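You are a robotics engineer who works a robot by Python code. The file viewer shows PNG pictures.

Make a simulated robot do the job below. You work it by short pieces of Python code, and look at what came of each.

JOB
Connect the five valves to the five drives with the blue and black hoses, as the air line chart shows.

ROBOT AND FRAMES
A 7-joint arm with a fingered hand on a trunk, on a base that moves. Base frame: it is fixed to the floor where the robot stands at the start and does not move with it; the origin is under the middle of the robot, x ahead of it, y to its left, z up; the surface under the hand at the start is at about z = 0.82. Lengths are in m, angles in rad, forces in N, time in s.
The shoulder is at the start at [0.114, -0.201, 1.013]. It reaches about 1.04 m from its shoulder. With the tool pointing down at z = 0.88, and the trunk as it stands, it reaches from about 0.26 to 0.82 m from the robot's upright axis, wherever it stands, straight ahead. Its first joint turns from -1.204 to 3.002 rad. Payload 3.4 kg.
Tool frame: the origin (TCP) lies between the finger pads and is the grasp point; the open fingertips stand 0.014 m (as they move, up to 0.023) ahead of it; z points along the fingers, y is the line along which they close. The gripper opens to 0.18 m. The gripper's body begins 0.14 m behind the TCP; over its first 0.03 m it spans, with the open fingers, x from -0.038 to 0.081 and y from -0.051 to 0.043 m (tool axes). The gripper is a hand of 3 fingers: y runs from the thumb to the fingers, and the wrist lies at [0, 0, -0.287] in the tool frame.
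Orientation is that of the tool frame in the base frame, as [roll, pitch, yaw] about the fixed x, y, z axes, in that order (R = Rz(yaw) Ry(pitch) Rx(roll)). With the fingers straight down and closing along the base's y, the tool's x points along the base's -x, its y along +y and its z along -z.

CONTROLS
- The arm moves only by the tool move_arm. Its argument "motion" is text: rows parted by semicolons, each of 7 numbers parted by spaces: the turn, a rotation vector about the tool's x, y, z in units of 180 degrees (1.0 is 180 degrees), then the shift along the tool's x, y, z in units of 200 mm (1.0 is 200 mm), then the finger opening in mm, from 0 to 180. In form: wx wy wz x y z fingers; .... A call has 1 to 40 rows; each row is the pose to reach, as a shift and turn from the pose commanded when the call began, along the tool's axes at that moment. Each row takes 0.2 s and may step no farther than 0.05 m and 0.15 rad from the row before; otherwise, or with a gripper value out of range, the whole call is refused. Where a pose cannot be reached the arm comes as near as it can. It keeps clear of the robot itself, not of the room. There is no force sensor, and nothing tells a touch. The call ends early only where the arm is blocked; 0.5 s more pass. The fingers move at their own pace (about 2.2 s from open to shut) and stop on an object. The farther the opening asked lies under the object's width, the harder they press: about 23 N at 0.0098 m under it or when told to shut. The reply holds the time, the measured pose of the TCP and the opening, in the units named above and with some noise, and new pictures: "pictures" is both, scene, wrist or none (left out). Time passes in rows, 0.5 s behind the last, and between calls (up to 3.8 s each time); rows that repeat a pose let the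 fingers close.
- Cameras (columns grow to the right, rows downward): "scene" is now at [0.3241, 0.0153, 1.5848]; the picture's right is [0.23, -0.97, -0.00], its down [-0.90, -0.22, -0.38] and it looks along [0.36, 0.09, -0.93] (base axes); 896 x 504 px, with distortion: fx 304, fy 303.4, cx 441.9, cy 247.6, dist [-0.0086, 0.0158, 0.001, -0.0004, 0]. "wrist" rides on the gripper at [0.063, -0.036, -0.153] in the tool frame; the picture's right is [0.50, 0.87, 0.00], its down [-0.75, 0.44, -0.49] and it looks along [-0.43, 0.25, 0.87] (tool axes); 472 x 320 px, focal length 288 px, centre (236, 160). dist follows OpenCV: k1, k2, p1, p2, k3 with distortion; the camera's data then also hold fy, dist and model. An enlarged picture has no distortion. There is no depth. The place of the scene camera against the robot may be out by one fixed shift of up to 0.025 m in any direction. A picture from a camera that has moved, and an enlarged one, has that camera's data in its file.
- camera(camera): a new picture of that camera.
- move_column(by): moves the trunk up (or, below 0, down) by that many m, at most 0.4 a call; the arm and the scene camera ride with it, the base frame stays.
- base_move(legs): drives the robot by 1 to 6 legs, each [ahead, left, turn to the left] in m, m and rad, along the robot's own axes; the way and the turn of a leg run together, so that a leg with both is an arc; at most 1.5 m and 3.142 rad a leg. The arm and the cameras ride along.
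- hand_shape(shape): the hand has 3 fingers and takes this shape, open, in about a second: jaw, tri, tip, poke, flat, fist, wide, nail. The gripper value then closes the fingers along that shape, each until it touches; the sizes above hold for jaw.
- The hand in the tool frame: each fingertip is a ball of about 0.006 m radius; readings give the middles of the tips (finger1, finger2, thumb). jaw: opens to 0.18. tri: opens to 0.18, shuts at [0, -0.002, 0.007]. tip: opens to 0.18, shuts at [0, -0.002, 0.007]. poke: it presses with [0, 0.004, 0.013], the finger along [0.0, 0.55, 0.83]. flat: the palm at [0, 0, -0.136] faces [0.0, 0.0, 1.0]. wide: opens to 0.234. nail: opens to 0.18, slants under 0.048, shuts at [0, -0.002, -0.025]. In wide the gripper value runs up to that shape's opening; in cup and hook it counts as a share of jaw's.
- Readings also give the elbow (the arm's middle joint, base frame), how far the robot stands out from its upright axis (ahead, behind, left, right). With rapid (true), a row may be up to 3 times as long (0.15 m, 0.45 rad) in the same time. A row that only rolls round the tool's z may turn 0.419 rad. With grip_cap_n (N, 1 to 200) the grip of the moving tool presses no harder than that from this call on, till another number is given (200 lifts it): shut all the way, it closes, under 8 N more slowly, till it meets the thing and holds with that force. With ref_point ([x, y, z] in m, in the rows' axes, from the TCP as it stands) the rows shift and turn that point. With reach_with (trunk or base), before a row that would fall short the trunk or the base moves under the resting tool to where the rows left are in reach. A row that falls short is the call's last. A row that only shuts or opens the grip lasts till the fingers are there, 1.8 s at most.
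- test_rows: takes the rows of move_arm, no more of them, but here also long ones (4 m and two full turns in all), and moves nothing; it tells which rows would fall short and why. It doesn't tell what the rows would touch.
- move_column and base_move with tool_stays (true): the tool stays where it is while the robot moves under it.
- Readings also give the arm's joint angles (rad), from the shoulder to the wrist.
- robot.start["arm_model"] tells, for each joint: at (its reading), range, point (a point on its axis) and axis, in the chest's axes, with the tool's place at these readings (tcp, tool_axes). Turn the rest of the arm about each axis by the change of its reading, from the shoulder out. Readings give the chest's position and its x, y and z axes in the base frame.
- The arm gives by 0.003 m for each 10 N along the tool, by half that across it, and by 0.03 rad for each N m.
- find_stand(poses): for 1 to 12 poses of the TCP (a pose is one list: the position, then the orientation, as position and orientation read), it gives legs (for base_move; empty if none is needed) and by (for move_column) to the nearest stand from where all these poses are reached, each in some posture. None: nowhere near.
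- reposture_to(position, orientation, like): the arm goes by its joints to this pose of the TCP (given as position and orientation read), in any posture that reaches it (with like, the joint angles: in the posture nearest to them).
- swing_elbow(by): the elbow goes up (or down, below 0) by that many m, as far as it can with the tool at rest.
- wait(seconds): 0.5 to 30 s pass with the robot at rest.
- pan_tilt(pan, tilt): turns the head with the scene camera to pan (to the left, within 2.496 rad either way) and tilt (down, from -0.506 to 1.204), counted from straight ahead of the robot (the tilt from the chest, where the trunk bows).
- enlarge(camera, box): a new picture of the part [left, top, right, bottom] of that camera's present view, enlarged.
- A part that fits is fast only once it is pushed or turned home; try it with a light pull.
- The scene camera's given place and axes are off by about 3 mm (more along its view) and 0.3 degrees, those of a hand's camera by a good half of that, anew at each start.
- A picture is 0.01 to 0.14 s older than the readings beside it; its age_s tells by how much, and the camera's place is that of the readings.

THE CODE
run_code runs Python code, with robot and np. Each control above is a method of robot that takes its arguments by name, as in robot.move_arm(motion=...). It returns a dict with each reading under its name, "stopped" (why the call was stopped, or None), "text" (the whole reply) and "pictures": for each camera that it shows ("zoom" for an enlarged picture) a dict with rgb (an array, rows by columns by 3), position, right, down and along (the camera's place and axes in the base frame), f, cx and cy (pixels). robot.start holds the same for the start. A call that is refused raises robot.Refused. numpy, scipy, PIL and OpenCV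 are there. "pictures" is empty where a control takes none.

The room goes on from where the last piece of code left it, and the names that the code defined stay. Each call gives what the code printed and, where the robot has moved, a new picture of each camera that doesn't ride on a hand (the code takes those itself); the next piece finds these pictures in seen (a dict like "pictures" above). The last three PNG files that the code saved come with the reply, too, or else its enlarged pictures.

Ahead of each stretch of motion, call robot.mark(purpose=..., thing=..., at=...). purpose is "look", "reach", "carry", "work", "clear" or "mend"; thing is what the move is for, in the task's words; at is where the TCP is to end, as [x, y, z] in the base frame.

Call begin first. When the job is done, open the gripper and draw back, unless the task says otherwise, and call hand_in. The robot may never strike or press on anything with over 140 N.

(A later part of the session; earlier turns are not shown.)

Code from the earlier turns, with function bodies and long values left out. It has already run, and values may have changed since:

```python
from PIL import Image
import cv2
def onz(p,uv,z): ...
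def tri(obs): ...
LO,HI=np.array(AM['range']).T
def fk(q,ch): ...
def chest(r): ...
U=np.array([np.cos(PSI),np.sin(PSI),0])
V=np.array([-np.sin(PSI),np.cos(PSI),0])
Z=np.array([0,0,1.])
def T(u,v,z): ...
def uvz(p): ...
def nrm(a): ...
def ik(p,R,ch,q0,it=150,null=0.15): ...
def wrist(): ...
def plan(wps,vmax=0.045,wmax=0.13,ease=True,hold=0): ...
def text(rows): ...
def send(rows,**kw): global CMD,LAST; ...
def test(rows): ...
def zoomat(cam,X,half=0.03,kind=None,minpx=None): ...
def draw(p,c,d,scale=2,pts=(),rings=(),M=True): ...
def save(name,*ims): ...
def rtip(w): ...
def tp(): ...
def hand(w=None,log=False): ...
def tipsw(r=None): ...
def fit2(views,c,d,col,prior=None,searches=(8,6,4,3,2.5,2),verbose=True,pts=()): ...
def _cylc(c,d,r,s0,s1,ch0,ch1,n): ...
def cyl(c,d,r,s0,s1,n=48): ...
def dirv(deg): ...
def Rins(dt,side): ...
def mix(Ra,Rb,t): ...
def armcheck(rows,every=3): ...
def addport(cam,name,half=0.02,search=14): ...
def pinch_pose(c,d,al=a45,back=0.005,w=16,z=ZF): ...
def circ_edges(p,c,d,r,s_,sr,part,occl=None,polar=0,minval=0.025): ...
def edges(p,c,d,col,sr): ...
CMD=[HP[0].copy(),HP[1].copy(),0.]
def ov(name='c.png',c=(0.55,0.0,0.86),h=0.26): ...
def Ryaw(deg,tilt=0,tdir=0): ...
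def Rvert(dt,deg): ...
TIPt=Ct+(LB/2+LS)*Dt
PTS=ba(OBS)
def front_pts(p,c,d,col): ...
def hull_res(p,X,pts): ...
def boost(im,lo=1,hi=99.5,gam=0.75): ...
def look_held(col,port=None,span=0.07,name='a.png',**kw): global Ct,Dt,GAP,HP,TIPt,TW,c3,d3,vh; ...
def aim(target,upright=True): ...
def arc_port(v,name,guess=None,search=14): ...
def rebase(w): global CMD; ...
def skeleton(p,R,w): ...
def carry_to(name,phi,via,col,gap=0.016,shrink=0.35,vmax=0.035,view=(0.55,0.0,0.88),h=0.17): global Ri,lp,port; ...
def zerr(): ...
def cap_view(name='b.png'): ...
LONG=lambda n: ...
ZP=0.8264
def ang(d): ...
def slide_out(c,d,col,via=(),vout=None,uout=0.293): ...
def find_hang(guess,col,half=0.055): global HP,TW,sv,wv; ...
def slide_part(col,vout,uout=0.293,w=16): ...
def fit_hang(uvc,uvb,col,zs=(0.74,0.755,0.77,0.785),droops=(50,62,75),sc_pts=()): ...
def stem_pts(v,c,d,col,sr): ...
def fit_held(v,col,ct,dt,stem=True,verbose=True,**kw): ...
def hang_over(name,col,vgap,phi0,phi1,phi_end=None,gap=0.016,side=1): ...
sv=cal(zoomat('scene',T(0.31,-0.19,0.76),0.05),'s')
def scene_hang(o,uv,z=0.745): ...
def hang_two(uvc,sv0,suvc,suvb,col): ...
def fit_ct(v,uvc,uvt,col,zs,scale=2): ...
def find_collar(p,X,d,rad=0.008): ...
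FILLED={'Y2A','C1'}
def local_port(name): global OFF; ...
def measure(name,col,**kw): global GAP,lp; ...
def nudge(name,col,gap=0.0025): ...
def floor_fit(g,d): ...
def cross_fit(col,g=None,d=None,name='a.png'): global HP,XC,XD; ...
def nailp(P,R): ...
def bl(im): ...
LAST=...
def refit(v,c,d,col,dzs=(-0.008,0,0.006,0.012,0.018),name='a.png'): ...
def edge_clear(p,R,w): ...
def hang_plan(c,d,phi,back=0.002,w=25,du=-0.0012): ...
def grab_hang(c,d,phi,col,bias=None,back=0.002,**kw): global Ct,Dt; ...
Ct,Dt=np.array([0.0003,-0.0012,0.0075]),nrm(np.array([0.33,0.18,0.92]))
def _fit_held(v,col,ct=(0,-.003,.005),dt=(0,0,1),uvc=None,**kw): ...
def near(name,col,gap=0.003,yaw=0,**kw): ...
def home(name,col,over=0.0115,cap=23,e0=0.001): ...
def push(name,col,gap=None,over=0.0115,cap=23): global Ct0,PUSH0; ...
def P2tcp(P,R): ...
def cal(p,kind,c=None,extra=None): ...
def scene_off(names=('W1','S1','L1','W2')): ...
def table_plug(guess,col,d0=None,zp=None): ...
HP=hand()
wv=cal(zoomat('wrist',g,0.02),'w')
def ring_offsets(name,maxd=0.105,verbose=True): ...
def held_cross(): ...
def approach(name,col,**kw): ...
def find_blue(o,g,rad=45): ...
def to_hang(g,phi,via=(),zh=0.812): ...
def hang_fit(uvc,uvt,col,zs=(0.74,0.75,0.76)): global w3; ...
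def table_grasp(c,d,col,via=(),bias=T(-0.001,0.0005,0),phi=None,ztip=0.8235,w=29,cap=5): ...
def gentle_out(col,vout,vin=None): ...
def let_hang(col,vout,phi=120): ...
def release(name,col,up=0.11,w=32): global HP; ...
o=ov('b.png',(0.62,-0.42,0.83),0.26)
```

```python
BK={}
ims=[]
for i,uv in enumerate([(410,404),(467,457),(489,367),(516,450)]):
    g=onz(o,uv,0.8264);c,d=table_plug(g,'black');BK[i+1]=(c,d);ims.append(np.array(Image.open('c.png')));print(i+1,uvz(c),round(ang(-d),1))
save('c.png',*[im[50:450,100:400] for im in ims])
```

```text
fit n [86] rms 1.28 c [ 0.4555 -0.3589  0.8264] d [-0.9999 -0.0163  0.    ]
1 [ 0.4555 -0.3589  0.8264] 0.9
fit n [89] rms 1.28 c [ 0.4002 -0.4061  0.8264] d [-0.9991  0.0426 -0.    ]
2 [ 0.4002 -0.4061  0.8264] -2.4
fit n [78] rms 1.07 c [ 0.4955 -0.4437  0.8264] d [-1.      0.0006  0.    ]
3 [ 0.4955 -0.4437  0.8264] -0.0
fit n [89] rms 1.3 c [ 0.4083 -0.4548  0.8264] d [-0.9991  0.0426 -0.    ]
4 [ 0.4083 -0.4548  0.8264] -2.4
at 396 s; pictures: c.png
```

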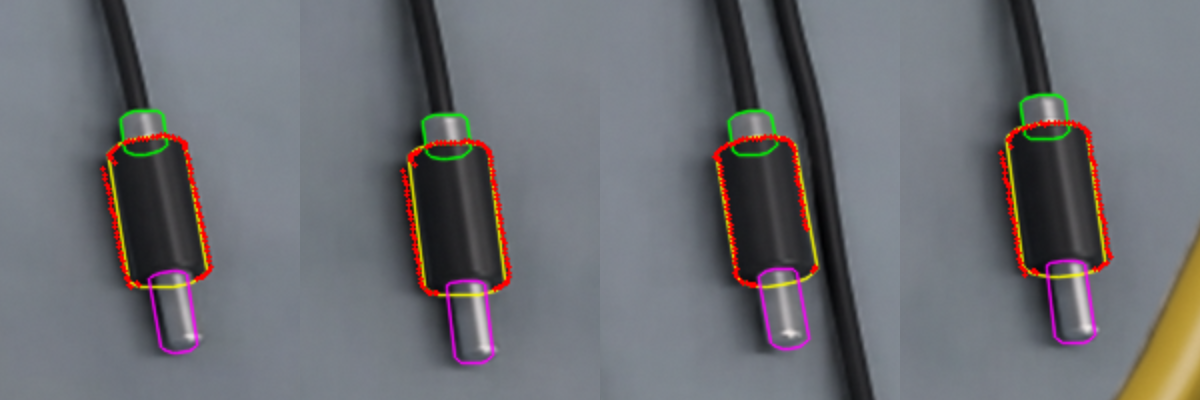

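```python
def table_hover(c,d,col,via=(),w=29,phi=None):
    global HP
    phi=(ang(-d)+90) if phi is None else phi;R=Ryaw(phi);p=np.array([c[0],c[1],0.8235])-R@np.array([0,-0.0035,0.007])
    robot.mark(purpose='reach',thing=col+' hose',at=[float(x) for x in p])
    rows=plan(list(via)+[(p+0.09*Z,R,w),(p+0.032*Z,R,w)],vmax=0.042)
    if 'every row' not in test(rows): armcheck(rows);return
    send(rows);HP=hand();z=cal(zoomat('wrist',c,0.025),'w')
    c2,d2=fit2([z],c,d,col,prior=lambda c,d:[d[2]/0.003,(c[2]-ZP)/0.0001],searches=(22,14,9,6,4,3));print('shift mm',np.round(uvz(c2-c)*1e3,1),'hand bias',np.round(uvz(HP[0]-CMD[0])*1e3,1))
    vb=dict(z);vb['rgb']=boost(z['rgb']);save('a.png',draw(z,c2,d2)[:,150:800],draw(vb,None,None)[:,150:800]);return c2,nrm(d2*[1,1,0])
def table_pinch(c,d,col,ztip=0.8238,w=29,cap=5):
    R=Ryaw(ang(-d)+90);bias=(HP[0]-CMD[0])*[1,1,0];p=np.array([c[0],c[1],ztip])-R@np.array([0,-0.0035,0.007])-bias*0.9
    rows=plan([(p+0.003*Z,R,w)],vmax=0.022)+[(p,R,w),(p,R,0),(p+0.001*Z,R,0)]
    if 'every row' not in test(rows): armcheck(rows);return
    r=send(rows,grip_cap_n=cap);tp();print('   plug',np.round(uvz(c)*1e3,1));h=zoomat('wrist',tipsw().mean(0),0.035);save('a.png',cv2.resize(boost(h['rgb']),None,fx=2,fy=2,interpolation=cv2.INTER_CUBIC));return r
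c1,d1=BK[1];c1,d1=table_hover(c1-0.0005*V,d1,'black',via=[(T(0.45,-0.15,1.03),Ryaw(120,4),29),(T(0.45,-0.32,0.99),Ryaw(95,0),29)])
```

```text
14 rows: every row is in reach
fingertips at the last pose, as now bent (base frame): [[0.473, -0.29, 0.858], [0.51, -0.285, 0.858], [0.496, -0.32, 0.859]]
t 399.2 uvz [ 0.4531 -0.3567  0.8644] err mm [-2.2 -1.1  1.9] rot [-0.003 -0.002 -0.002] w 0.029 q [1.492, 1.267, -2.206, 1.796, 1.34, -0.892, -0.956] tips [[0.0175, 0.01, 0.0071], [-0.0172, 0.0102, 0.0072], [-0.0002, -0.0204, 0.0069]]
fit {'body': 94, 'collar': 21, 'stem': 129} score 217.5 c [ 0.4571 -0.3599  0.8264] d [-0.9987 -0.0513  0.0005]
shift mm [ 1.7 -0.5 -0. ] hand bias [-1.5  0.5  1.9]
at 399 s; pictures: scene, a.png
```

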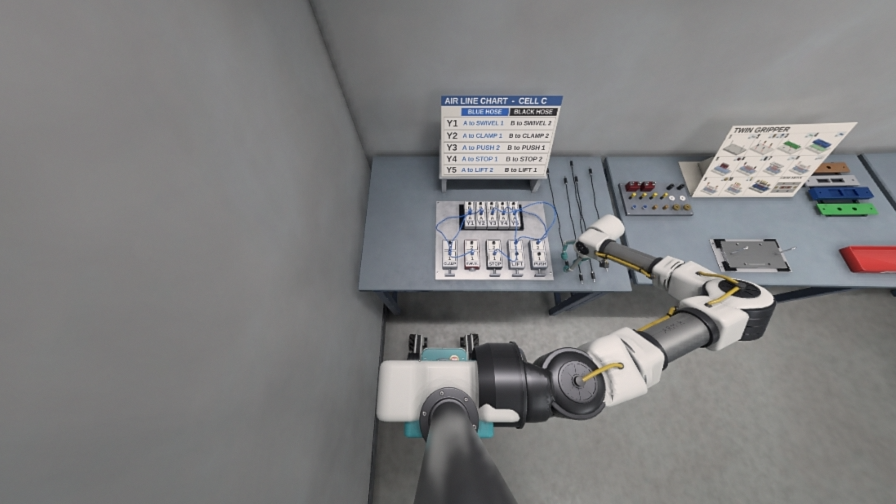

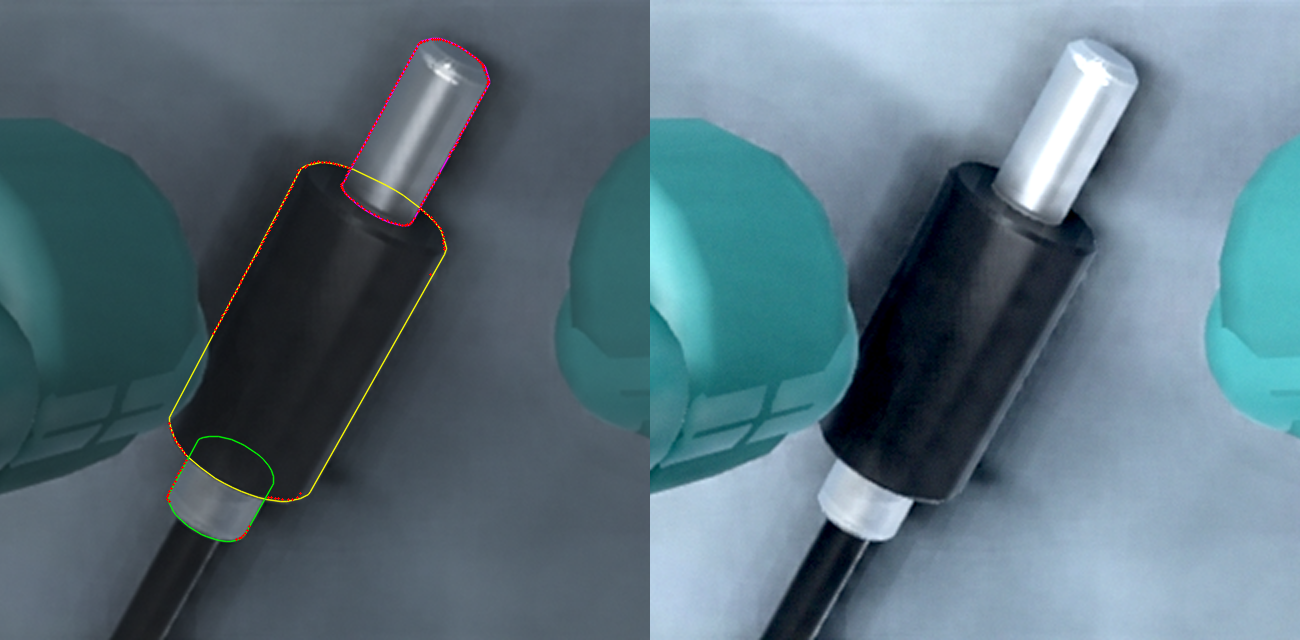

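```python
r=table_pinch(c1,d1,'black');Image.open('a.png').save('c.png')
t=tipsw()
if t[:,2].max()<0.8295 and held_cross(): gentle_out('black',-0.358,-0.358)
```

```text
5 rows: every row is in reach
fingertips at the last pose, as now bent (base frame): [[0.477, -0.292, 0.828], [0.512, -0.286, 0.828], [0.5, -0.32, 0.828]]
t 401.4 uvz [ 0.4561 -0.3565  0.8329] err mm [-2.3  0.2  1.1] rot [-0.003 -0.    -0.001] w 0.0177 q [1.318, 1.222, -2.08, 1.707, 1.323, -0.852, -1.011] tips [[0.0104, 0.0081, 0.0063], [-0.0093, 0.0069, 0.0064], [-0.0006, -0.0147, 0.0069]]
   tips uvz [[446.9, -348.8, 828.2], [466.6, -349.0, 828.1], [459.0, -371.0, 827.6]]
   plug [ 457.1 -359.9  826.4]
   pinch gap 22.2
8 rows: every row is in reach
fingertips at the last pose, as now bent (base frame): [[0.38, -0.303, 0.833], [0.4, -0.301, 0.833], [0.394, -0.323, 0.832]]
t 403.6 uvz [ 0.353  -0.3544  0.8389] err mm [-1.  -0.   2.9] rot [-0.002 -0.     0.006] w 0.0176 q [1.239, 1.449, -2.096, 1.979, 1.091, -0.833, -0.834] tips [[0.012, 0.0071, 0.0057], [-0.0106, 0.0069, 0.0063], [-0.0006, -0.0147, 0.0069]]
   pinch gap 21.7
[2, 1, 7, 12, 13, 16, 19, 20]
8 rows: every row is in reach
fingertips at the last pose, as now bent (base frame): [[0.326, -0.31, 0.769], [0.346, -0.308, 0.779], [0.34, -0.33, 0.773]]
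t 406.6 uvz [ 0.2943 -0.3535  0.7795] err mm [-2.1  0.8  3.3] rot [-0.005  0.002  0.002] w 0.0 q [0.864, 1.503, -2.244, 1.759, -0.831, -0.382, 0.84] tips [[0.0048, 0.0034, 0.0076], [-0.005, 0.0038, 0.0074], [-0.0004, -0.0044, 0.0077]]
   pinch gap 8.0
at 407 s; pictures: scene, c.png, a.png, b.png
```

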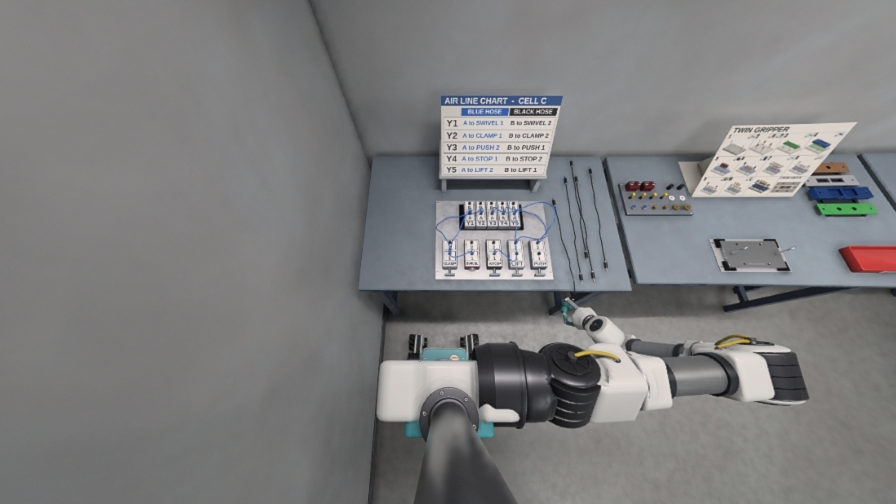

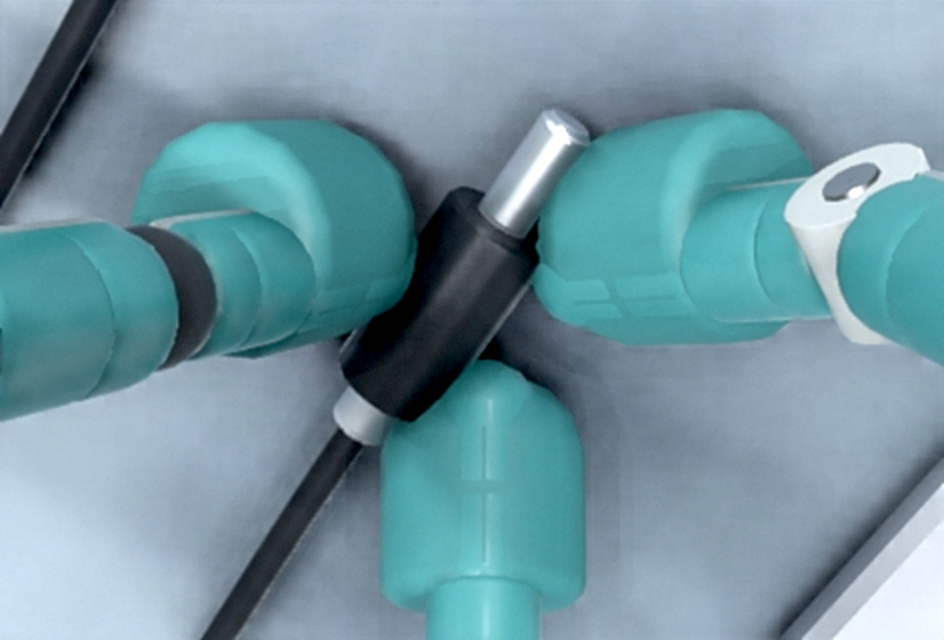

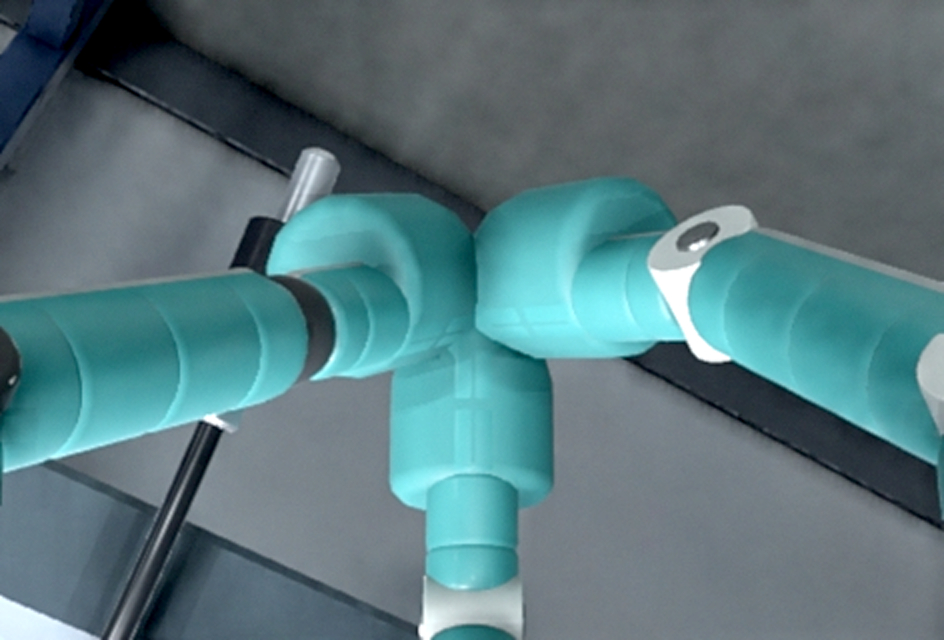

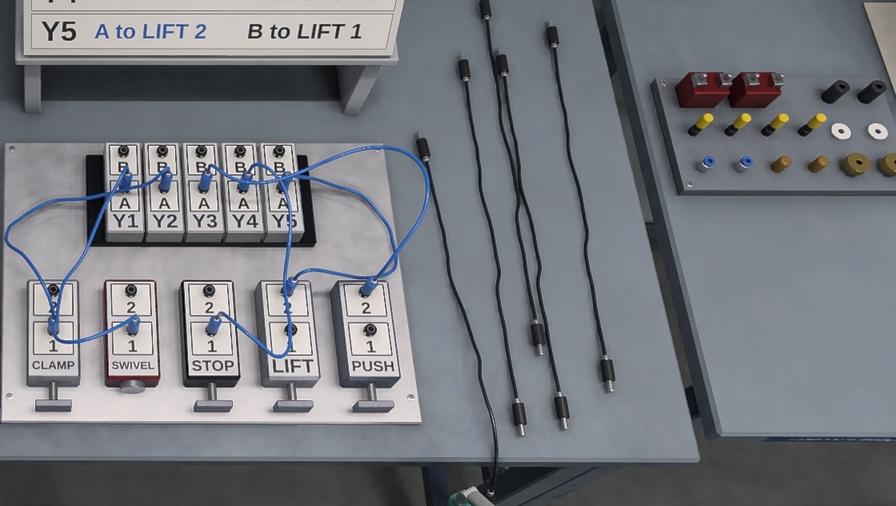

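```python
find_hang(T(0.312,-0.365,0.765),'black',half=0.035)
vb=dict(wv);vb['rgb']=boost(wv['rgb']);save('b.png',draw(vb,None,None))
```

```text
at 407 s; pictures: a.png, b.png
```

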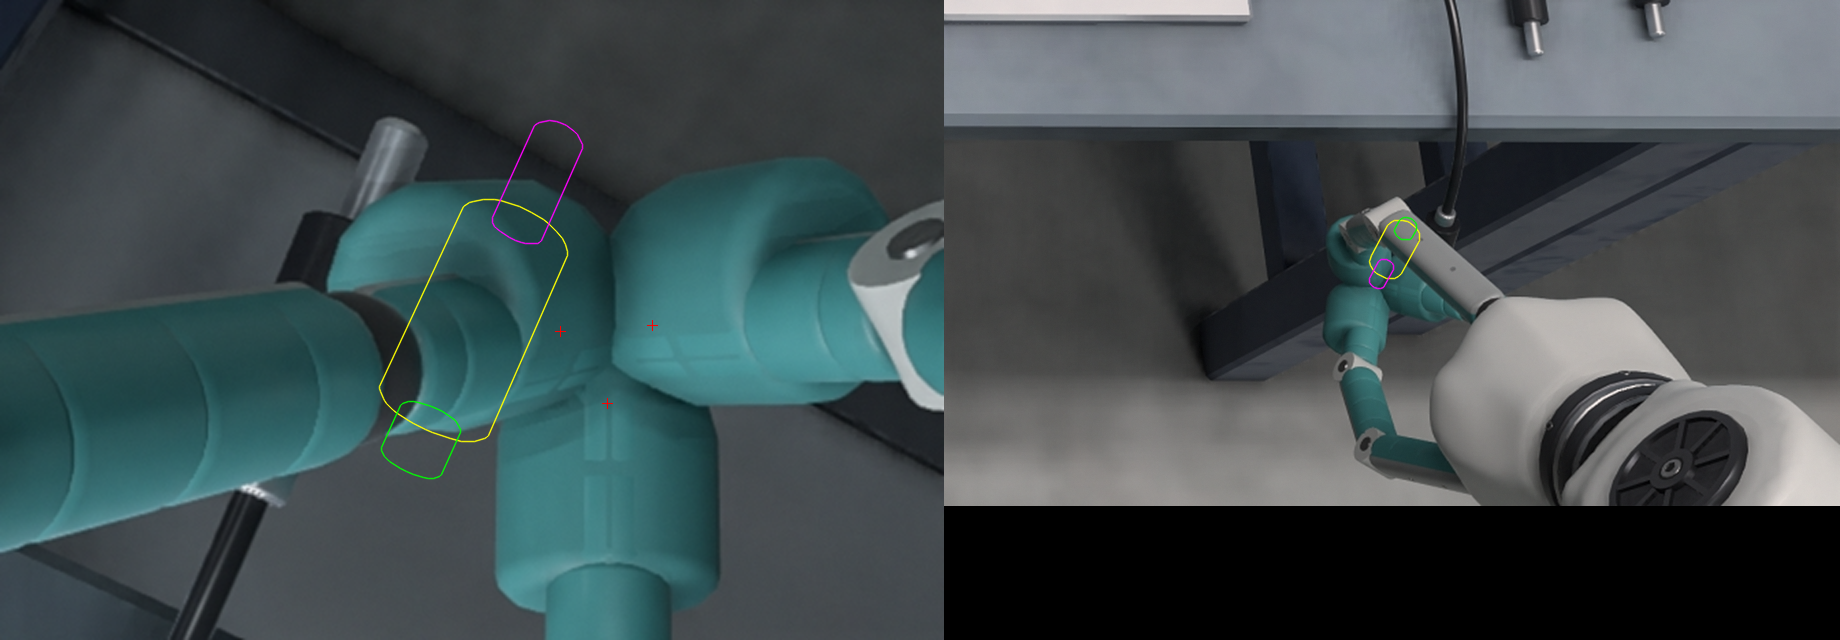

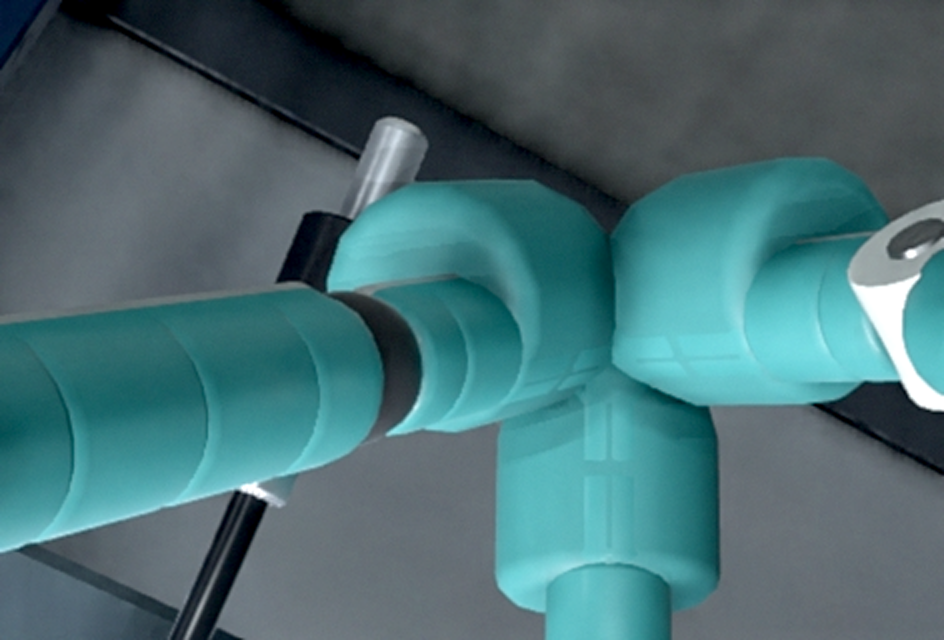

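```python
X,e=tri([(wv,np.array((256,490))/2),(sv,(501,216))]);print(uvz(X),e)
g2=X+0.018*T(-0.45,0,-0.89)
robot.mark(purpose='reach',thing='black hose, end-on',at=[float(x) for x in g2])
rows=plan([(T(0.293,-0.362,0.797),Ryaw(100,-18),20),(T(min(g2@U-0.003,0.308),g2@V,g2[2]+0.036),Ryaw(120,-2),36)],vmax=0.02)
if 'every row' in test(rows): send(rows);find_hang(g2,'black',half=0.035)
```

```text
[ 0.3201 -0.3775  0.7912] [0.0011837759206415575, 0.0011837759206415374]
7 rows: every row is in reach
fingertips at the last pose, as now bent (base frame): [[0.344, -0.338, 0.807], [0.352, -0.332, 0.807], [0.352, -0.341, 0.806]]
t 409.3 uvz [ 0.3068 -0.3764  0.8139] err mm [-1.3  0.9  2.7] rot [-0.001 -0.003 -0.001] w 0.0363 q [1.063, 1.532, -2.04, 1.993, 0.953, -0.703, -1.323] tips [[0.021, 0.0128, 0.007], [-0.0211, 0.0119, 0.0065], [-0.0002, -0.025, 0.0066]]
at 409 s; pictures: scene, a.png
```

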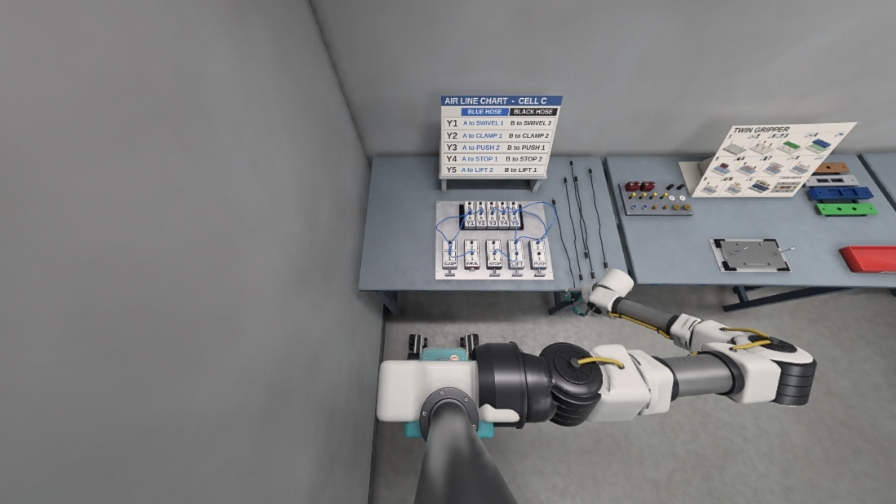

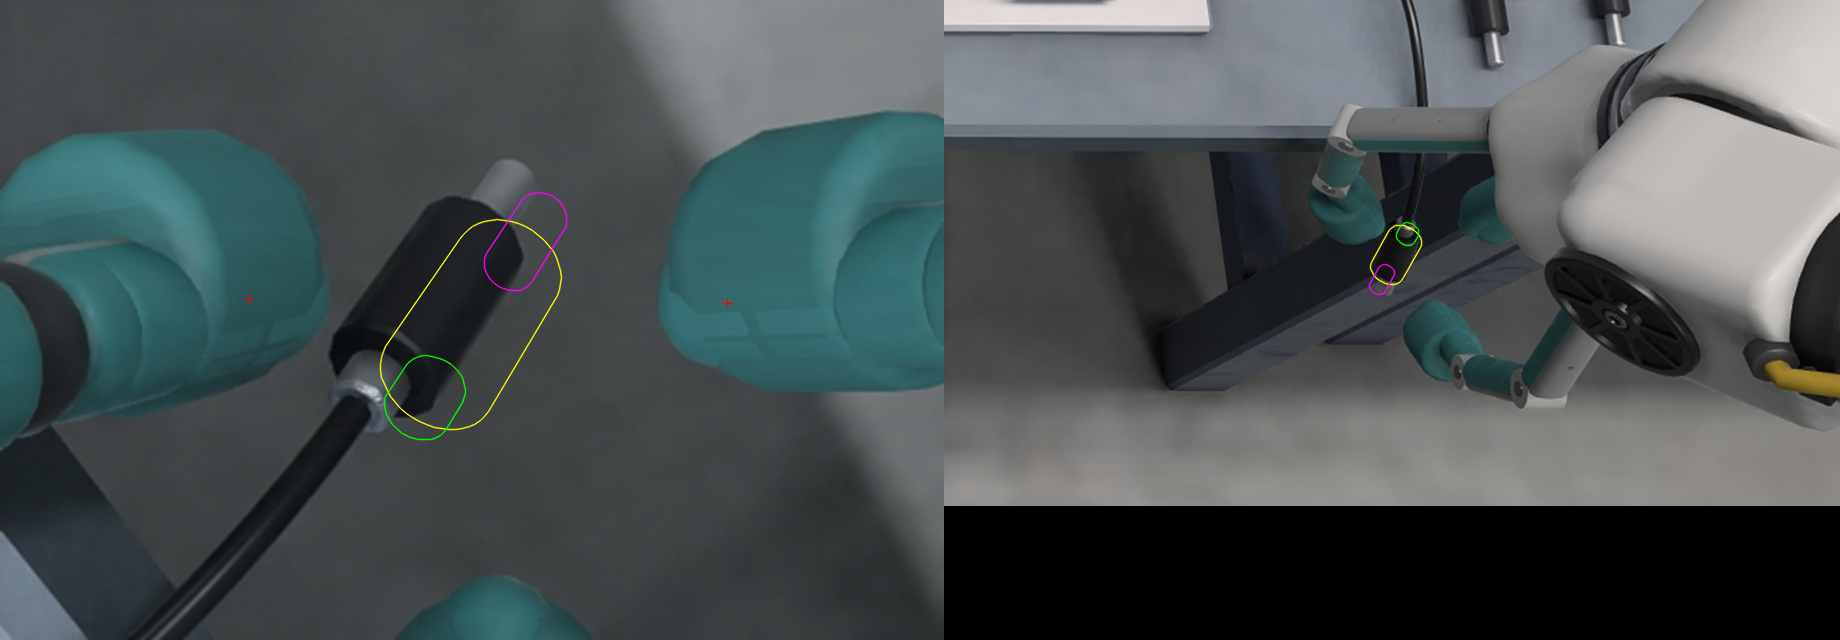

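```python
cc,dd=hang_fit((358,405),(509,182),'black',zs=(0.762,0.77,0.778));p,R=hang_plan(cc,dd,120)
print(tri([(wv,np.array((358,405))/2),(sv,(1409-944,227))]),uvz(cc-0.018*dd))
```

```text
185 [ 0.3167 -0.3798  0.7692] [-0.4729 -0.0724 -0.8781]
181 [ 0.3168 -0.3798  0.7689] [-0.4739 -0.073  -0.8775]
181 [ 0.3168 -0.3798  0.7691] [-0.4732 -0.0727 -0.878 ]
333 [ 0.3156 -0.3811  0.7739] [-0.4634 -0.0642 -0.8838]
338 [ 0.3156 -0.3811  0.7739] [-0.4633 -0.064  -0.8839]
337 [ 0.3156 -0.3811  0.7739] [-0.4632 -0.064  -0.8839]
338 [ 0.3156 -0.3811  0.7739] [-0.4629 -0.0639 -0.8841]
droop 62 tilt -5.0 theta 33
(array([ 0.3653, -0.3383,  0.7879]), [0.001901822816498497, 0.0019018228164983623]) [ 0.324  -0.38    0.7898]
at 409 s; pictures: a.png
```

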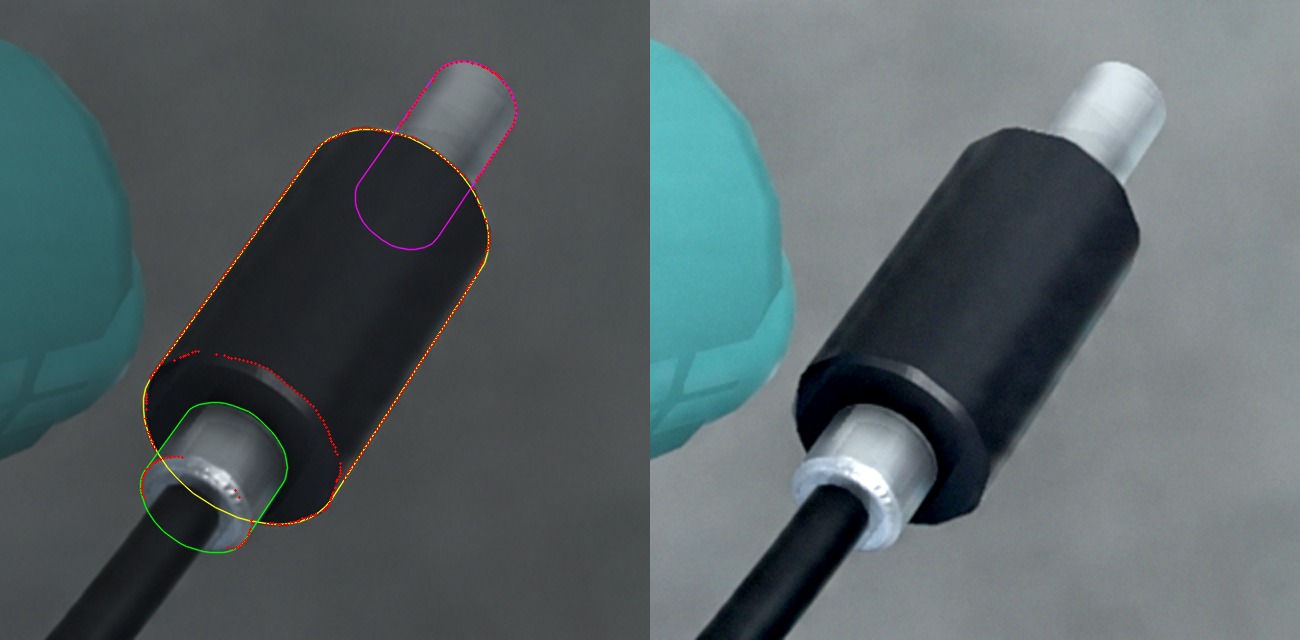

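```python
r=grab_hang(cc,dd,120,'black',back=0.002)
```

```text
droop 62 tilt -5.0 theta 33
bias [-0.5 -0.1  2.4]
clear [6, 1]
5 rows: every row is in reach
fingertips at the last pose, as now bent (base frame): [[0.334, -0.343, 0.775], [0.367, -0.318, 0.778], [0.372, -0.36, 0.778]]
t 411.6 uvz [ 0.3145 -0.3809  0.7838] err mm [-0.7 -0.   3.1] rot [-0.007  0.002 -0.   ] w 0.0108 q [0.995, 1.477, -2.065, 1.913, 0.826, -0.583, -1.211] tips [[0.0079, 0.004, 0.0066], [-0.0098, 0.0068, 0.0061], [-0.0001, -0.0103, 0.0065]]
  front 19 stem 0 score 122 tip before stem [ 6.7  4.  31.3]
  tool c [-0.7  0.4  7.7] d [0.2951 0.1463 0.9442] theta 19.2 tip [ 6.7  4.  31.3] dist to fingers [ 9.2 10.8 10.5] axial [ 2.  -3.3 -2.5]
at 412 s; pictures: scene, a.png
```

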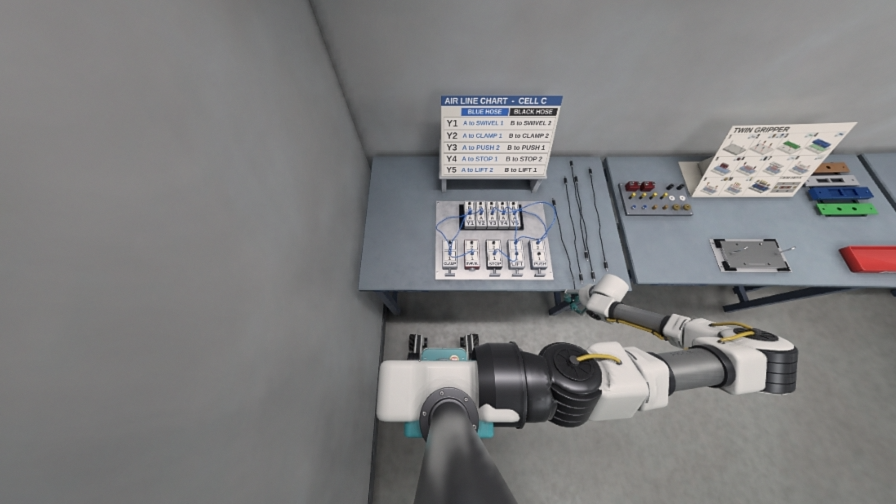

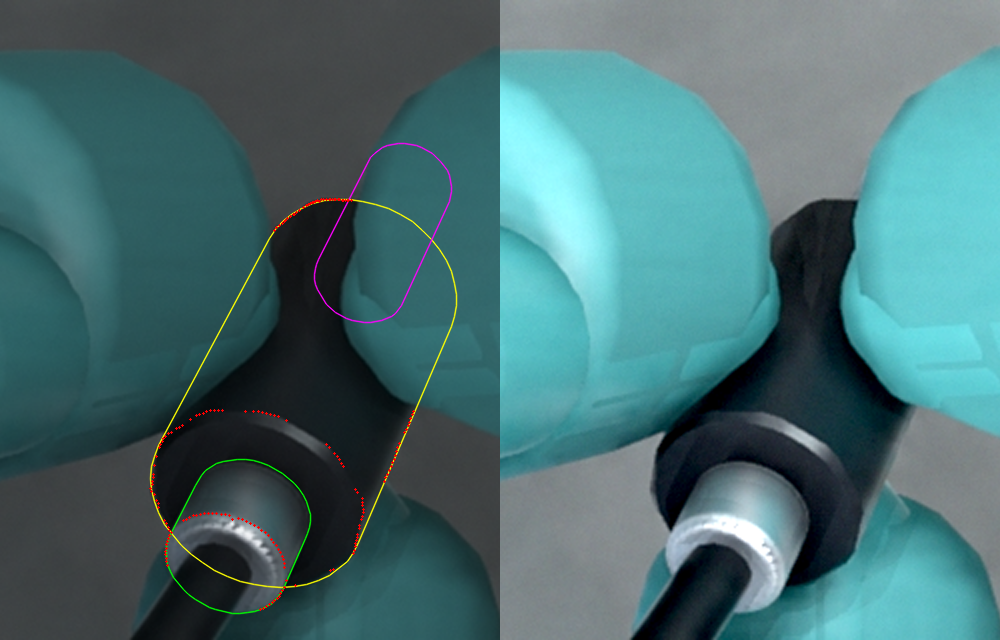

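```python
def hang_drive(name,col,vgap,phi1,gap=0.018,zpre=0.975,vlift=None):
    v0=CMD[0]@V;phi0=120;f=lambda t:phi0+(phi1-phi0)*t;port=PTS[name];up,vp=uvz(port)[:2];vl=v0+0.065 if vlift is None else vlift
    robot.mark(purpose='carry',thing='%s hose to %s'%(col,LONG(name)),at=[float(x) for x in port+0.03*Z])
    via=[(T(0.305,v0,0.86),Ryaw(f(0.02),0)),(T(0.297,0.5*(v0+vl),1.05),Ryaw(f(0.2),5)),(T(0.295,vl-0.005,1.20),Ryaw(f(0.38),9)),(T(0.297,vl+0.008,1.265),Ryaw(f(0.55),13)),
         (T(0.32,max(vgap-0.04,vl+0.015),1.25),Ryaw(f(0.9),19)),(T(0.325,vgap,1.14),Ryaw(f(1),20)),(T(0.35,vgap,1.03),Ryaw(f(1),18)),(T(up-0.035,0.75*vp+0.25*vgap,zpre),None)]
    return carry_to(name,phi1,via,col,gap=gap,shrink=0.75,vmax=0.038,view=(0.47,vp,0.84),h=0.2)
r=hang_drive('P1','black',-0.235,-25)
```

```text
34 rows: would fall short: row 34 (row 34: joint 1, 2 at its end (1 is at the shoulder); short by 0.009 m and 0.0 rad; another posture of the arm reaches the last pose; with reach_with the robot looks for a place from which the rows are in reach)
fingertips at the last pose, as now bent (base frame): [[0.516, -0.174, 0.914], [0.513, -0.192, 0.918], [0.5, -0.177, 0.917]]
   0 tcp [ 0.31 -0.38  0.8 ] wrist [ 0.29 -0.38  1.09] elbow [ 0.07 -0.46  1.37] [ 1.   1.5 -2.   1.9  0.9 -0.6 -1.3] 0.0 0.56
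   3 tcp [ 0.3  -0.38  0.91] wrist [ 0.31 -0.38  1.2 ] elbow [ 0.02 -0.46  1.41] [ 1.1  1.7 -1.8  2.2  1.2 -1.  -1.3] 0.0 0.34
   6 tcp [ 0.3  -0.35  1.02] wrist [ 0.32 -0.35  1.31] elbow [-0.01 -0.46  1.43] [ 1.2  1.8 -1.6  2.3  1.4 -1.3 -1.1] 0.0 0.18
   9 tcp [ 0.3  -0.33  1.14] wrist [ 0.33 -0.33  1.42] elbow [-0.01 -0.46  1.43] [ 1.3  1.8 -1.3  2.4  1.7 -1.7 -0.7] 0.0 0.12
   12 tcp [ 0.3  -0.32  1.23] wrist [ 0.35 -0.31  1.51] elbow [ 0.02 -0.46  1.43] [ 1.3  1.7 -0.9  2.3  2.  -1.9 -0.2] 0.0 0.07
   15 tcp [ 0.3  -0.3   1.26] wrist [ 0.37 -0.3   1.54] elbow [ 0.06 -0.46  1.43] [ 1.1  1.6 -0.6  2.3  2.1 -2.   0.2] 0.033 0.0
   18 tcp [ 0.31 -0.29  1.26] wrist [ 0.39 -0.29  1.54] elbow [ 0.09 -0.46  1.42] [ 1.5  1.5 -1.1  2.2  2.1 -2.   0.7] 0.046 0.0
   21 tcp [ 0.32 -0.28  1.25] wrist [ 0.41 -0.28  1.52] elbow [ 0.1  -0.45  1.44] [ 2.1  1.5 -1.7  2.2  2.1 -2.   1.1] 0.014 0.0
   24 tcp [ 0.32 -0.24  1.15] wrist [ 0.42 -0.24  1.42] elbow [ 0.12 -0.45  1.44] [ 2.   1.4 -1.9  2.3  1.9 -1.8  1.3] 0.0 0.22
   27 tcp [ 0.35 -0.23  1.04] wrist [ 0.44 -0.23  1.31] elbow [ 0.15 -0.44  1.42] [ 1.7  1.3 -2.   2.2  1.7 -1.5  1.3] 0.0 0.29
   30 tcp [ 0.44 -0.24  0.98] wrist [ 0.5  -0.2   1.26] elbow [ 0.23 -0.41  1.4 ] [ 1.6  1.1 -2.   2.   1.5 -1.4  1.4] 0.0 0.5
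   33 tcp [ 0.49 -0.24  0.92] wrist [ 0.54 -0.19  1.2 ] elbow [ 0.27 -0.38  1.36] [ 1.4  1.  -1.9  1.8  1.4 -1.4  1.3] 0.0 0.62
at 412 s; pictures: scene
```

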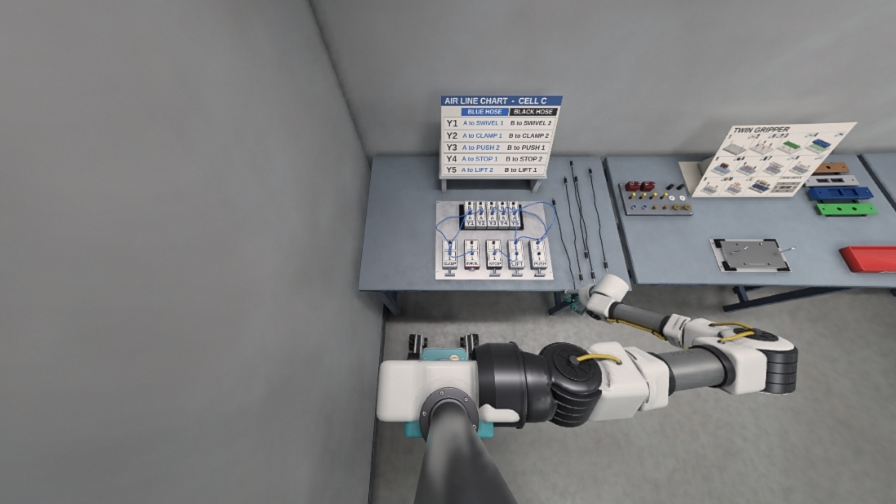

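```python
def drive_via(name,vgap,phi1,zt=1.215,lean=13,tdir=-70,zpre=0.975,vlift=None,phi0=120):
    v0=CMD[0]@V;f=lambda t:phi0+(phi1-phi0)*t;up,vp=uvz(PTS[name])[:2];vl=v0+0.06 if vlift is None else vlift
    return [(T(0.305,v0,0.86),Ryaw(f(0.02),0)),(T(0.298,0.5*(v0+vl),1.03),Ryaw(f(0.2),0.5*lean,tdir*0.6)),(T(0.298,vl-0.008,zt-0.045),Ryaw(f(0.38),0.85*lean,tdir)),(T(0.30,vl+0.005,zt),Ryaw(f(0.55),lean,tdir)),
         (T(0.315,max(vgap-0.04,vl+0.015),zt-0.04),Ryaw(f(0.85),lean+4,tdir*0.35)),(T(0.33,vgap,1.10),Ryaw(f(1),18)),(T(0.36,vgap,1.02),Ryaw(f(1),16)),(T(up-0.035,0.75*vp+0.25*vgap,zpre),None)]
def carry_rows(name,phi,via,gap=0.018,shrink=0.75,vmax=0.038):
    port=PTS[name];dt=nrm(Dt*[shrink,shrink,1]);tip=np.array([0,-.003,.004])+dt*np.linalg.norm(TIPt-[0,-.003,.004]);Ri=Rvert(dt,phi);ph=port+gap*Z-Ri@tip
    return plan([(p,R if R is not None else Ri,0) for p,R in via]+[(ph,Ri,0)],vmax=vmax)
for zt,lean_,tdir in [(1.215,13,-70),(1.215,18,-70),(1.2,13,-60),(1.2,8,-45)]:
    rows=carry_rows('P1',-25,drive_via('P1',-0.235,-25,zt,lean_,tdir));print(zt,lean_,tdir,len(rows),robot.test_rows(motion=text(rows[:40]))['text'].split('\n')[0][:160])
armcheck(carry_rows('P1',-25,drive_via('P1',-0.235,-25)));print(LO,HI)
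```

```text
1.215 13 -70 32 every row is in reach
1.215 18 -70 32 every row is in reach
1.2 13 -60 32 every row is in reach
1.2 8 -45 31 every row is in reach
   0 tcp [ 0.31 -0.38  0.8 ] wrist [ 0.29 -0.38  1.09] elbow [ 0.07 -0.46  1.37] [ 1.   1.5 -2.   1.9  0.9 -0.6 -1.3] 0.0 0.56
   3 tcp [ 0.3  -0.38  0.91] wrist [ 0.31 -0.38  1.2 ] elbow [ 0.02 -0.46  1.41] [ 1.1  1.7 -1.8  2.2  1.2 -1.  -1.3] 0.0 0.36
   6 tcp [ 0.3  -0.35  1.02] wrist [ 0.32 -0.37  1.31] elbow [-0.02 -0.46  1.43] [ 1.2  1.8 -1.6  2.3  1.5 -1.3 -1.1] 0.0 0.23
   9 tcp [ 0.3  -0.34  1.13] wrist [ 0.32 -0.38  1.41] elbow [-0.04 -0.46  1.44] [ 1.3  1.8 -1.3  2.3  1.8 -1.5 -0.8] 0.0 0.2
   12 tcp [ 0.3  -0.32  1.2 ] wrist [ 0.32 -0.38  1.48] elbow [-0.04 -0.46  1.45] [ 1.3  1.8 -1.1  2.3  2.  -1.7 -0.4] 0.0 0.23
   15 tcp [ 0.3  -0.31  1.21] wrist [ 0.33 -0.36  1.49] elbow [-0.02 -0.46  1.46] [ 1.1  1.8 -0.9  2.3  2.  -1.7  0. ] 0.0 0.23
   18 tcp [ 0.31 -0.29  1.19] wrist [ 0.37 -0.33  1.47] elbow [ 0.02 -0.46  1.44] [ 1.   1.7 -0.8  2.3  2.  -1.8  0.5] 0.0 0.23
   21 tcp [ 0.32 -0.26  1.16] wrist [ 0.4  -0.29  1.43] elbow [ 0.07 -0.46  1.41] [ 0.9  1.5 -0.8  2.3  1.9 -1.8  1. ] 0.0 0.18
   24 tcp [ 0.34 -0.23  1.07] wrist [ 0.42 -0.23  1.35] elbow [ 0.12 -0.45  1.36] [ 0.9  1.4 -1.   2.3  1.7 -1.8  1.3] 0.0 0.22
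   27 tcp [ 0.41 -0.24  1.  ] wrist [ 0.47 -0.21  1.27] elbow [ 0.18 -0.42  1.33] [ 1.   1.2 -1.2  2.1  1.4 -1.7  1.3] 0.0 0.31
   30 tcp [ 0.48 -0.24  0.93] wrist [ 0.54 -0.19  1.21] elbow [ 0.24 -0.38  1.3 ] [ 1.1  1.  -1.4  1.8  1.3 -1.6  1.3] 0.0 0.41
   31 tcp [ 0.49 -0.24  0.92] wrist [ 0.54 -0.19  1.2 ] elbow [ 0.24 -0.38  1.3 ] [ 1.1  1.  -1.5  1.8  1.3 -1.6  1.3] 0.0 0.44
[-1.1519 -0.4014 -2.5656  0.0349 -2.8623 -2.0071 -3.002 ] [2.9671 2.5656 2.5656 2.5133 2.8623 2.0071 3.002 ]
at 412 s; pictures: scene
```

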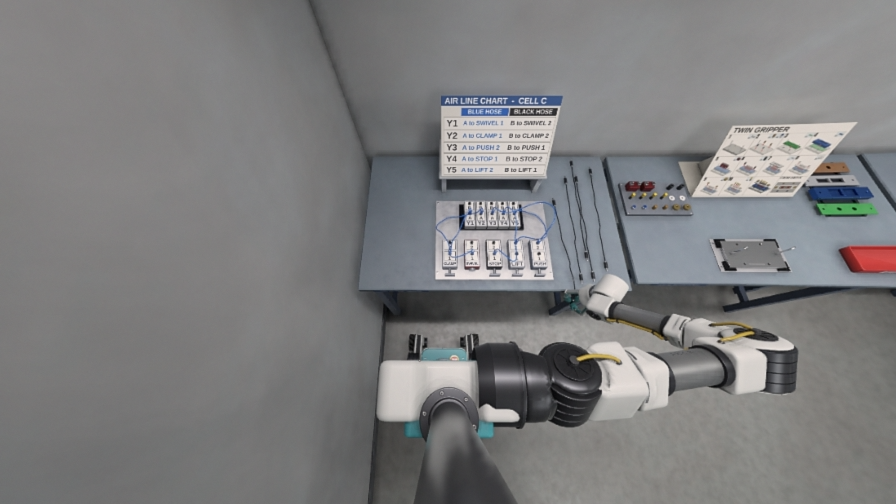

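```python
def drive_via(name,vgap,phi1,zt=1.245,lean=18,tdir=-75,zpre=0.975,vlift=None,phi0=120,ut=0.292):
    v0=CMD[0]@V;f=lambda t:phi0+(phi1-phi0)*t;up,vp=uvz(PTS[name])[:2];vl=v0+0.06 if vlift is None else vlift
    return [(T(0.305,v0,0.86),Ryaw(f(0.02),0)),(T(0.298,0.5*(v0+vl),1.04),Ryaw(f(0.2),0.5*lean,tdir*0.6)),(T(ut,vl-0.008,zt-0.05),Ryaw(f(0.38),0.85*lean,tdir)),(T(ut,vl+0.005,zt),Ryaw(f(0.56),lean,tdir)),
         (T(0.305,vl+0.02,zt-0.055),Ryaw(f(0.8),lean+1,tdir*0.55)),(T(0.33,max(vgap-0.03,vl+0.04),1.11),Ryaw(f(1),19,-10)),(T(0.355,vgap,1.025),Ryaw(f(1),17)),(T(up-0.035,0.75*vp+0.25*vgap,zpre),None)]
for zt,lean_,tdir in [(1.245,18,-75),(1.245,22,-80),(1.24,14,-75)]:
    rows=carry_rows('P1',-25,drive_via('P1',-0.235,-25,zt,lean_,tdir));print(zt,lean_,tdir,len(rows),robot.test_rows(motion=text(rows[:40]))['text'].split('\n')[0][:160])
armcheck(carry_rows('P1',-25,drive_via('P1',-0.235,-25)))
```

```text
1.245 18 -75 33 every row is in reach
1.245 22 -80 34 every row is in reach
1.24 14 -75 33 every row is in reach
   0 tcp [ 0.31 -0.38  0.8 ] wrist [ 0.29 -0.38  1.09] elbow [ 0.07 -0.46  1.37] [ 1.   1.5 -2.   1.9  0.9 -0.6 -1.3] 0.0 0.56
   3 tcp [ 0.3  -0.38  0.91] wrist [ 0.31 -0.38  1.2 ] elbow [ 0.02 -0.46  1.41] [ 1.1  1.7 -1.8  2.1  1.2 -1.  -1.4] 0.0 0.37
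   6 tcp [ 0.3  -0.35  1.02] wrist [ 0.33 -0.38  1.31] elbow [-0.01 -0.46  1.43] [ 1.2  1.8 -1.6  2.3  1.5 -1.3 -1.2] 0.0 0.26
   9 tcp [ 0.29 -0.34  1.13] wrist [ 0.32 -0.39  1.41] elbow [-0.04 -0.46  1.44] [ 1.3  1.9 -1.3  2.3  1.8 -1.5 -0.9] 0.0 0.24
   12 tcp [ 0.29 -0.32  1.22] wrist [ 0.31 -0.4   1.49] elbow [-0.05 -0.45  1.45] [ 1.3  1.9 -1.   2.2  2.1 -1.7 -0.5] 0.0 0.28
   15 tcp [ 0.29 -0.31  1.24] wrist [ 0.32 -0.4   1.52] elbow [-0.04 -0.45  1.47] [ 1.1  1.9 -0.8  2.2  2.2 -1.7 -0.1] 0.0 0.3
   18 tcp [ 0.3  -0.31  1.21] wrist [ 0.35 -0.37  1.49] elbow [-0.   -0.46  1.47] [ 0.9  1.8 -0.7  2.2  2.1 -1.7  0.3] 0.0 0.3
   21 tcp [ 0.31 -0.29  1.17] wrist [ 0.39 -0.34  1.44] elbow [ 0.04 -0.46  1.44] [ 0.7  1.7 -0.6  2.2  2.  -1.7  0.7] 0.0 0.27
   24 tcp [ 0.33 -0.26  1.11] wrist [ 0.42 -0.28  1.38] elbow [ 0.1  -0.45  1.37] [ 0.7  1.4 -0.7  2.2  1.8 -1.8  1.2] 0.0 0.16
   27 tcp [ 0.37 -0.23  1.01] wrist [ 0.45 -0.22  1.29] elbow [ 0.15 -0.43  1.32] [ 0.8  1.3 -1.   2.2  1.5 -1.7  1.3] 0.0 0.26
   30 tcp [ 0.47 -0.24  0.96] wrist [ 0.52 -0.19  1.23] elbow [ 0.22 -0.39  1.3 ] [ 1.   1.  -1.3  1.9  1.3 -1.7  1.3] 0.0 0.32
   32 tcp [ 0.49 -0.24  0.92] wrist [ 0.54 -0.19  1.2 ] elbow [ 0.24 -0.38  1.29] [ 1.   1.  -1.4  1.8  1.2 -1.6  1.2] 0.0 0.41
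at 412 s; pictures: scene
```

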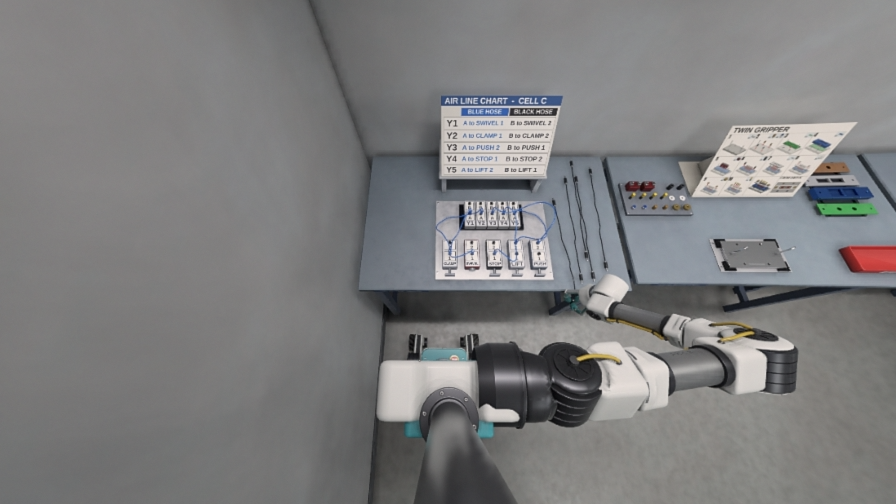

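```python
def hang_drive(name,col,vgap,phi1,gap=0.018,**kw):
    robot.mark(purpose='carry',thing='%s hose to %s'%(col,LONG(name)),at=[float(x) for x in PTS[name]+0.03*Z])
    for zt,lean_,tdir,ut in [(1.255,19,-75,0.282),(1.245,18,-75,0.292),(1.245,22,-80,0.292)]:
        via=drive_via(name,vgap,phi1,zt,lean_,tdir,ut=ut,**kw);rows=carry_rows(name,phi1,via,gap)
        if len(rows)<=40 and 'every row' in robot.test_rows(motion=text(rows))['text']:
            print('apex',zt);return carry_to(name,phi1,via,col,gap=gap,shrink=0.75,vmax=0.038,view=(0.47,PTS[name]@V,0.84),h=0.2)
    print('no path',len(rows))
r=hang_drive('P1','black',-0.235,-25)
```

```text
apex 1.255
33 rows: every row is in reach
fingertips at the last pose, as now bent (base frame): [[0.516, -0.174, 0.914], [0.513, -0.192, 0.918], [0.5, -0.177, 0.917]]
t 418.7 uvz [ 0.4865 -0.2368  0.9223] err mm [-1.3  2.9  1.8] rot [-0.003  0.003  0.002] w 0.011 q [1.012, 0.998, -1.389, 1.806, 1.244, -1.616, 1.26] tips [[0.0072, 0.0052, 0.007], [-0.0111, 0.0057, 0.0072], [-0.0001, -0.0091, 0.0058]]
  front 14 stem 19 score 119 tip before stem [ 3.5  3.5 32.3]
  tool c [-1.6  0.9  7.9] d [0.2172 0.1163 0.9692] theta 14.3 tip [ 3.8  3.8 32.2] dist to fingers [ 9.6 10.5 10. ] axial [ 1.5 -2.2 -2.9]
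  tip-port uvz mm [ 1.2 -2.2 19.9] tilt [-0.003 -0.011] hand-cmd [-0.8  1.9  1.8]
  rings {}
  no ring seen
at 421 s; pictures: scene, a.png, b.png
```

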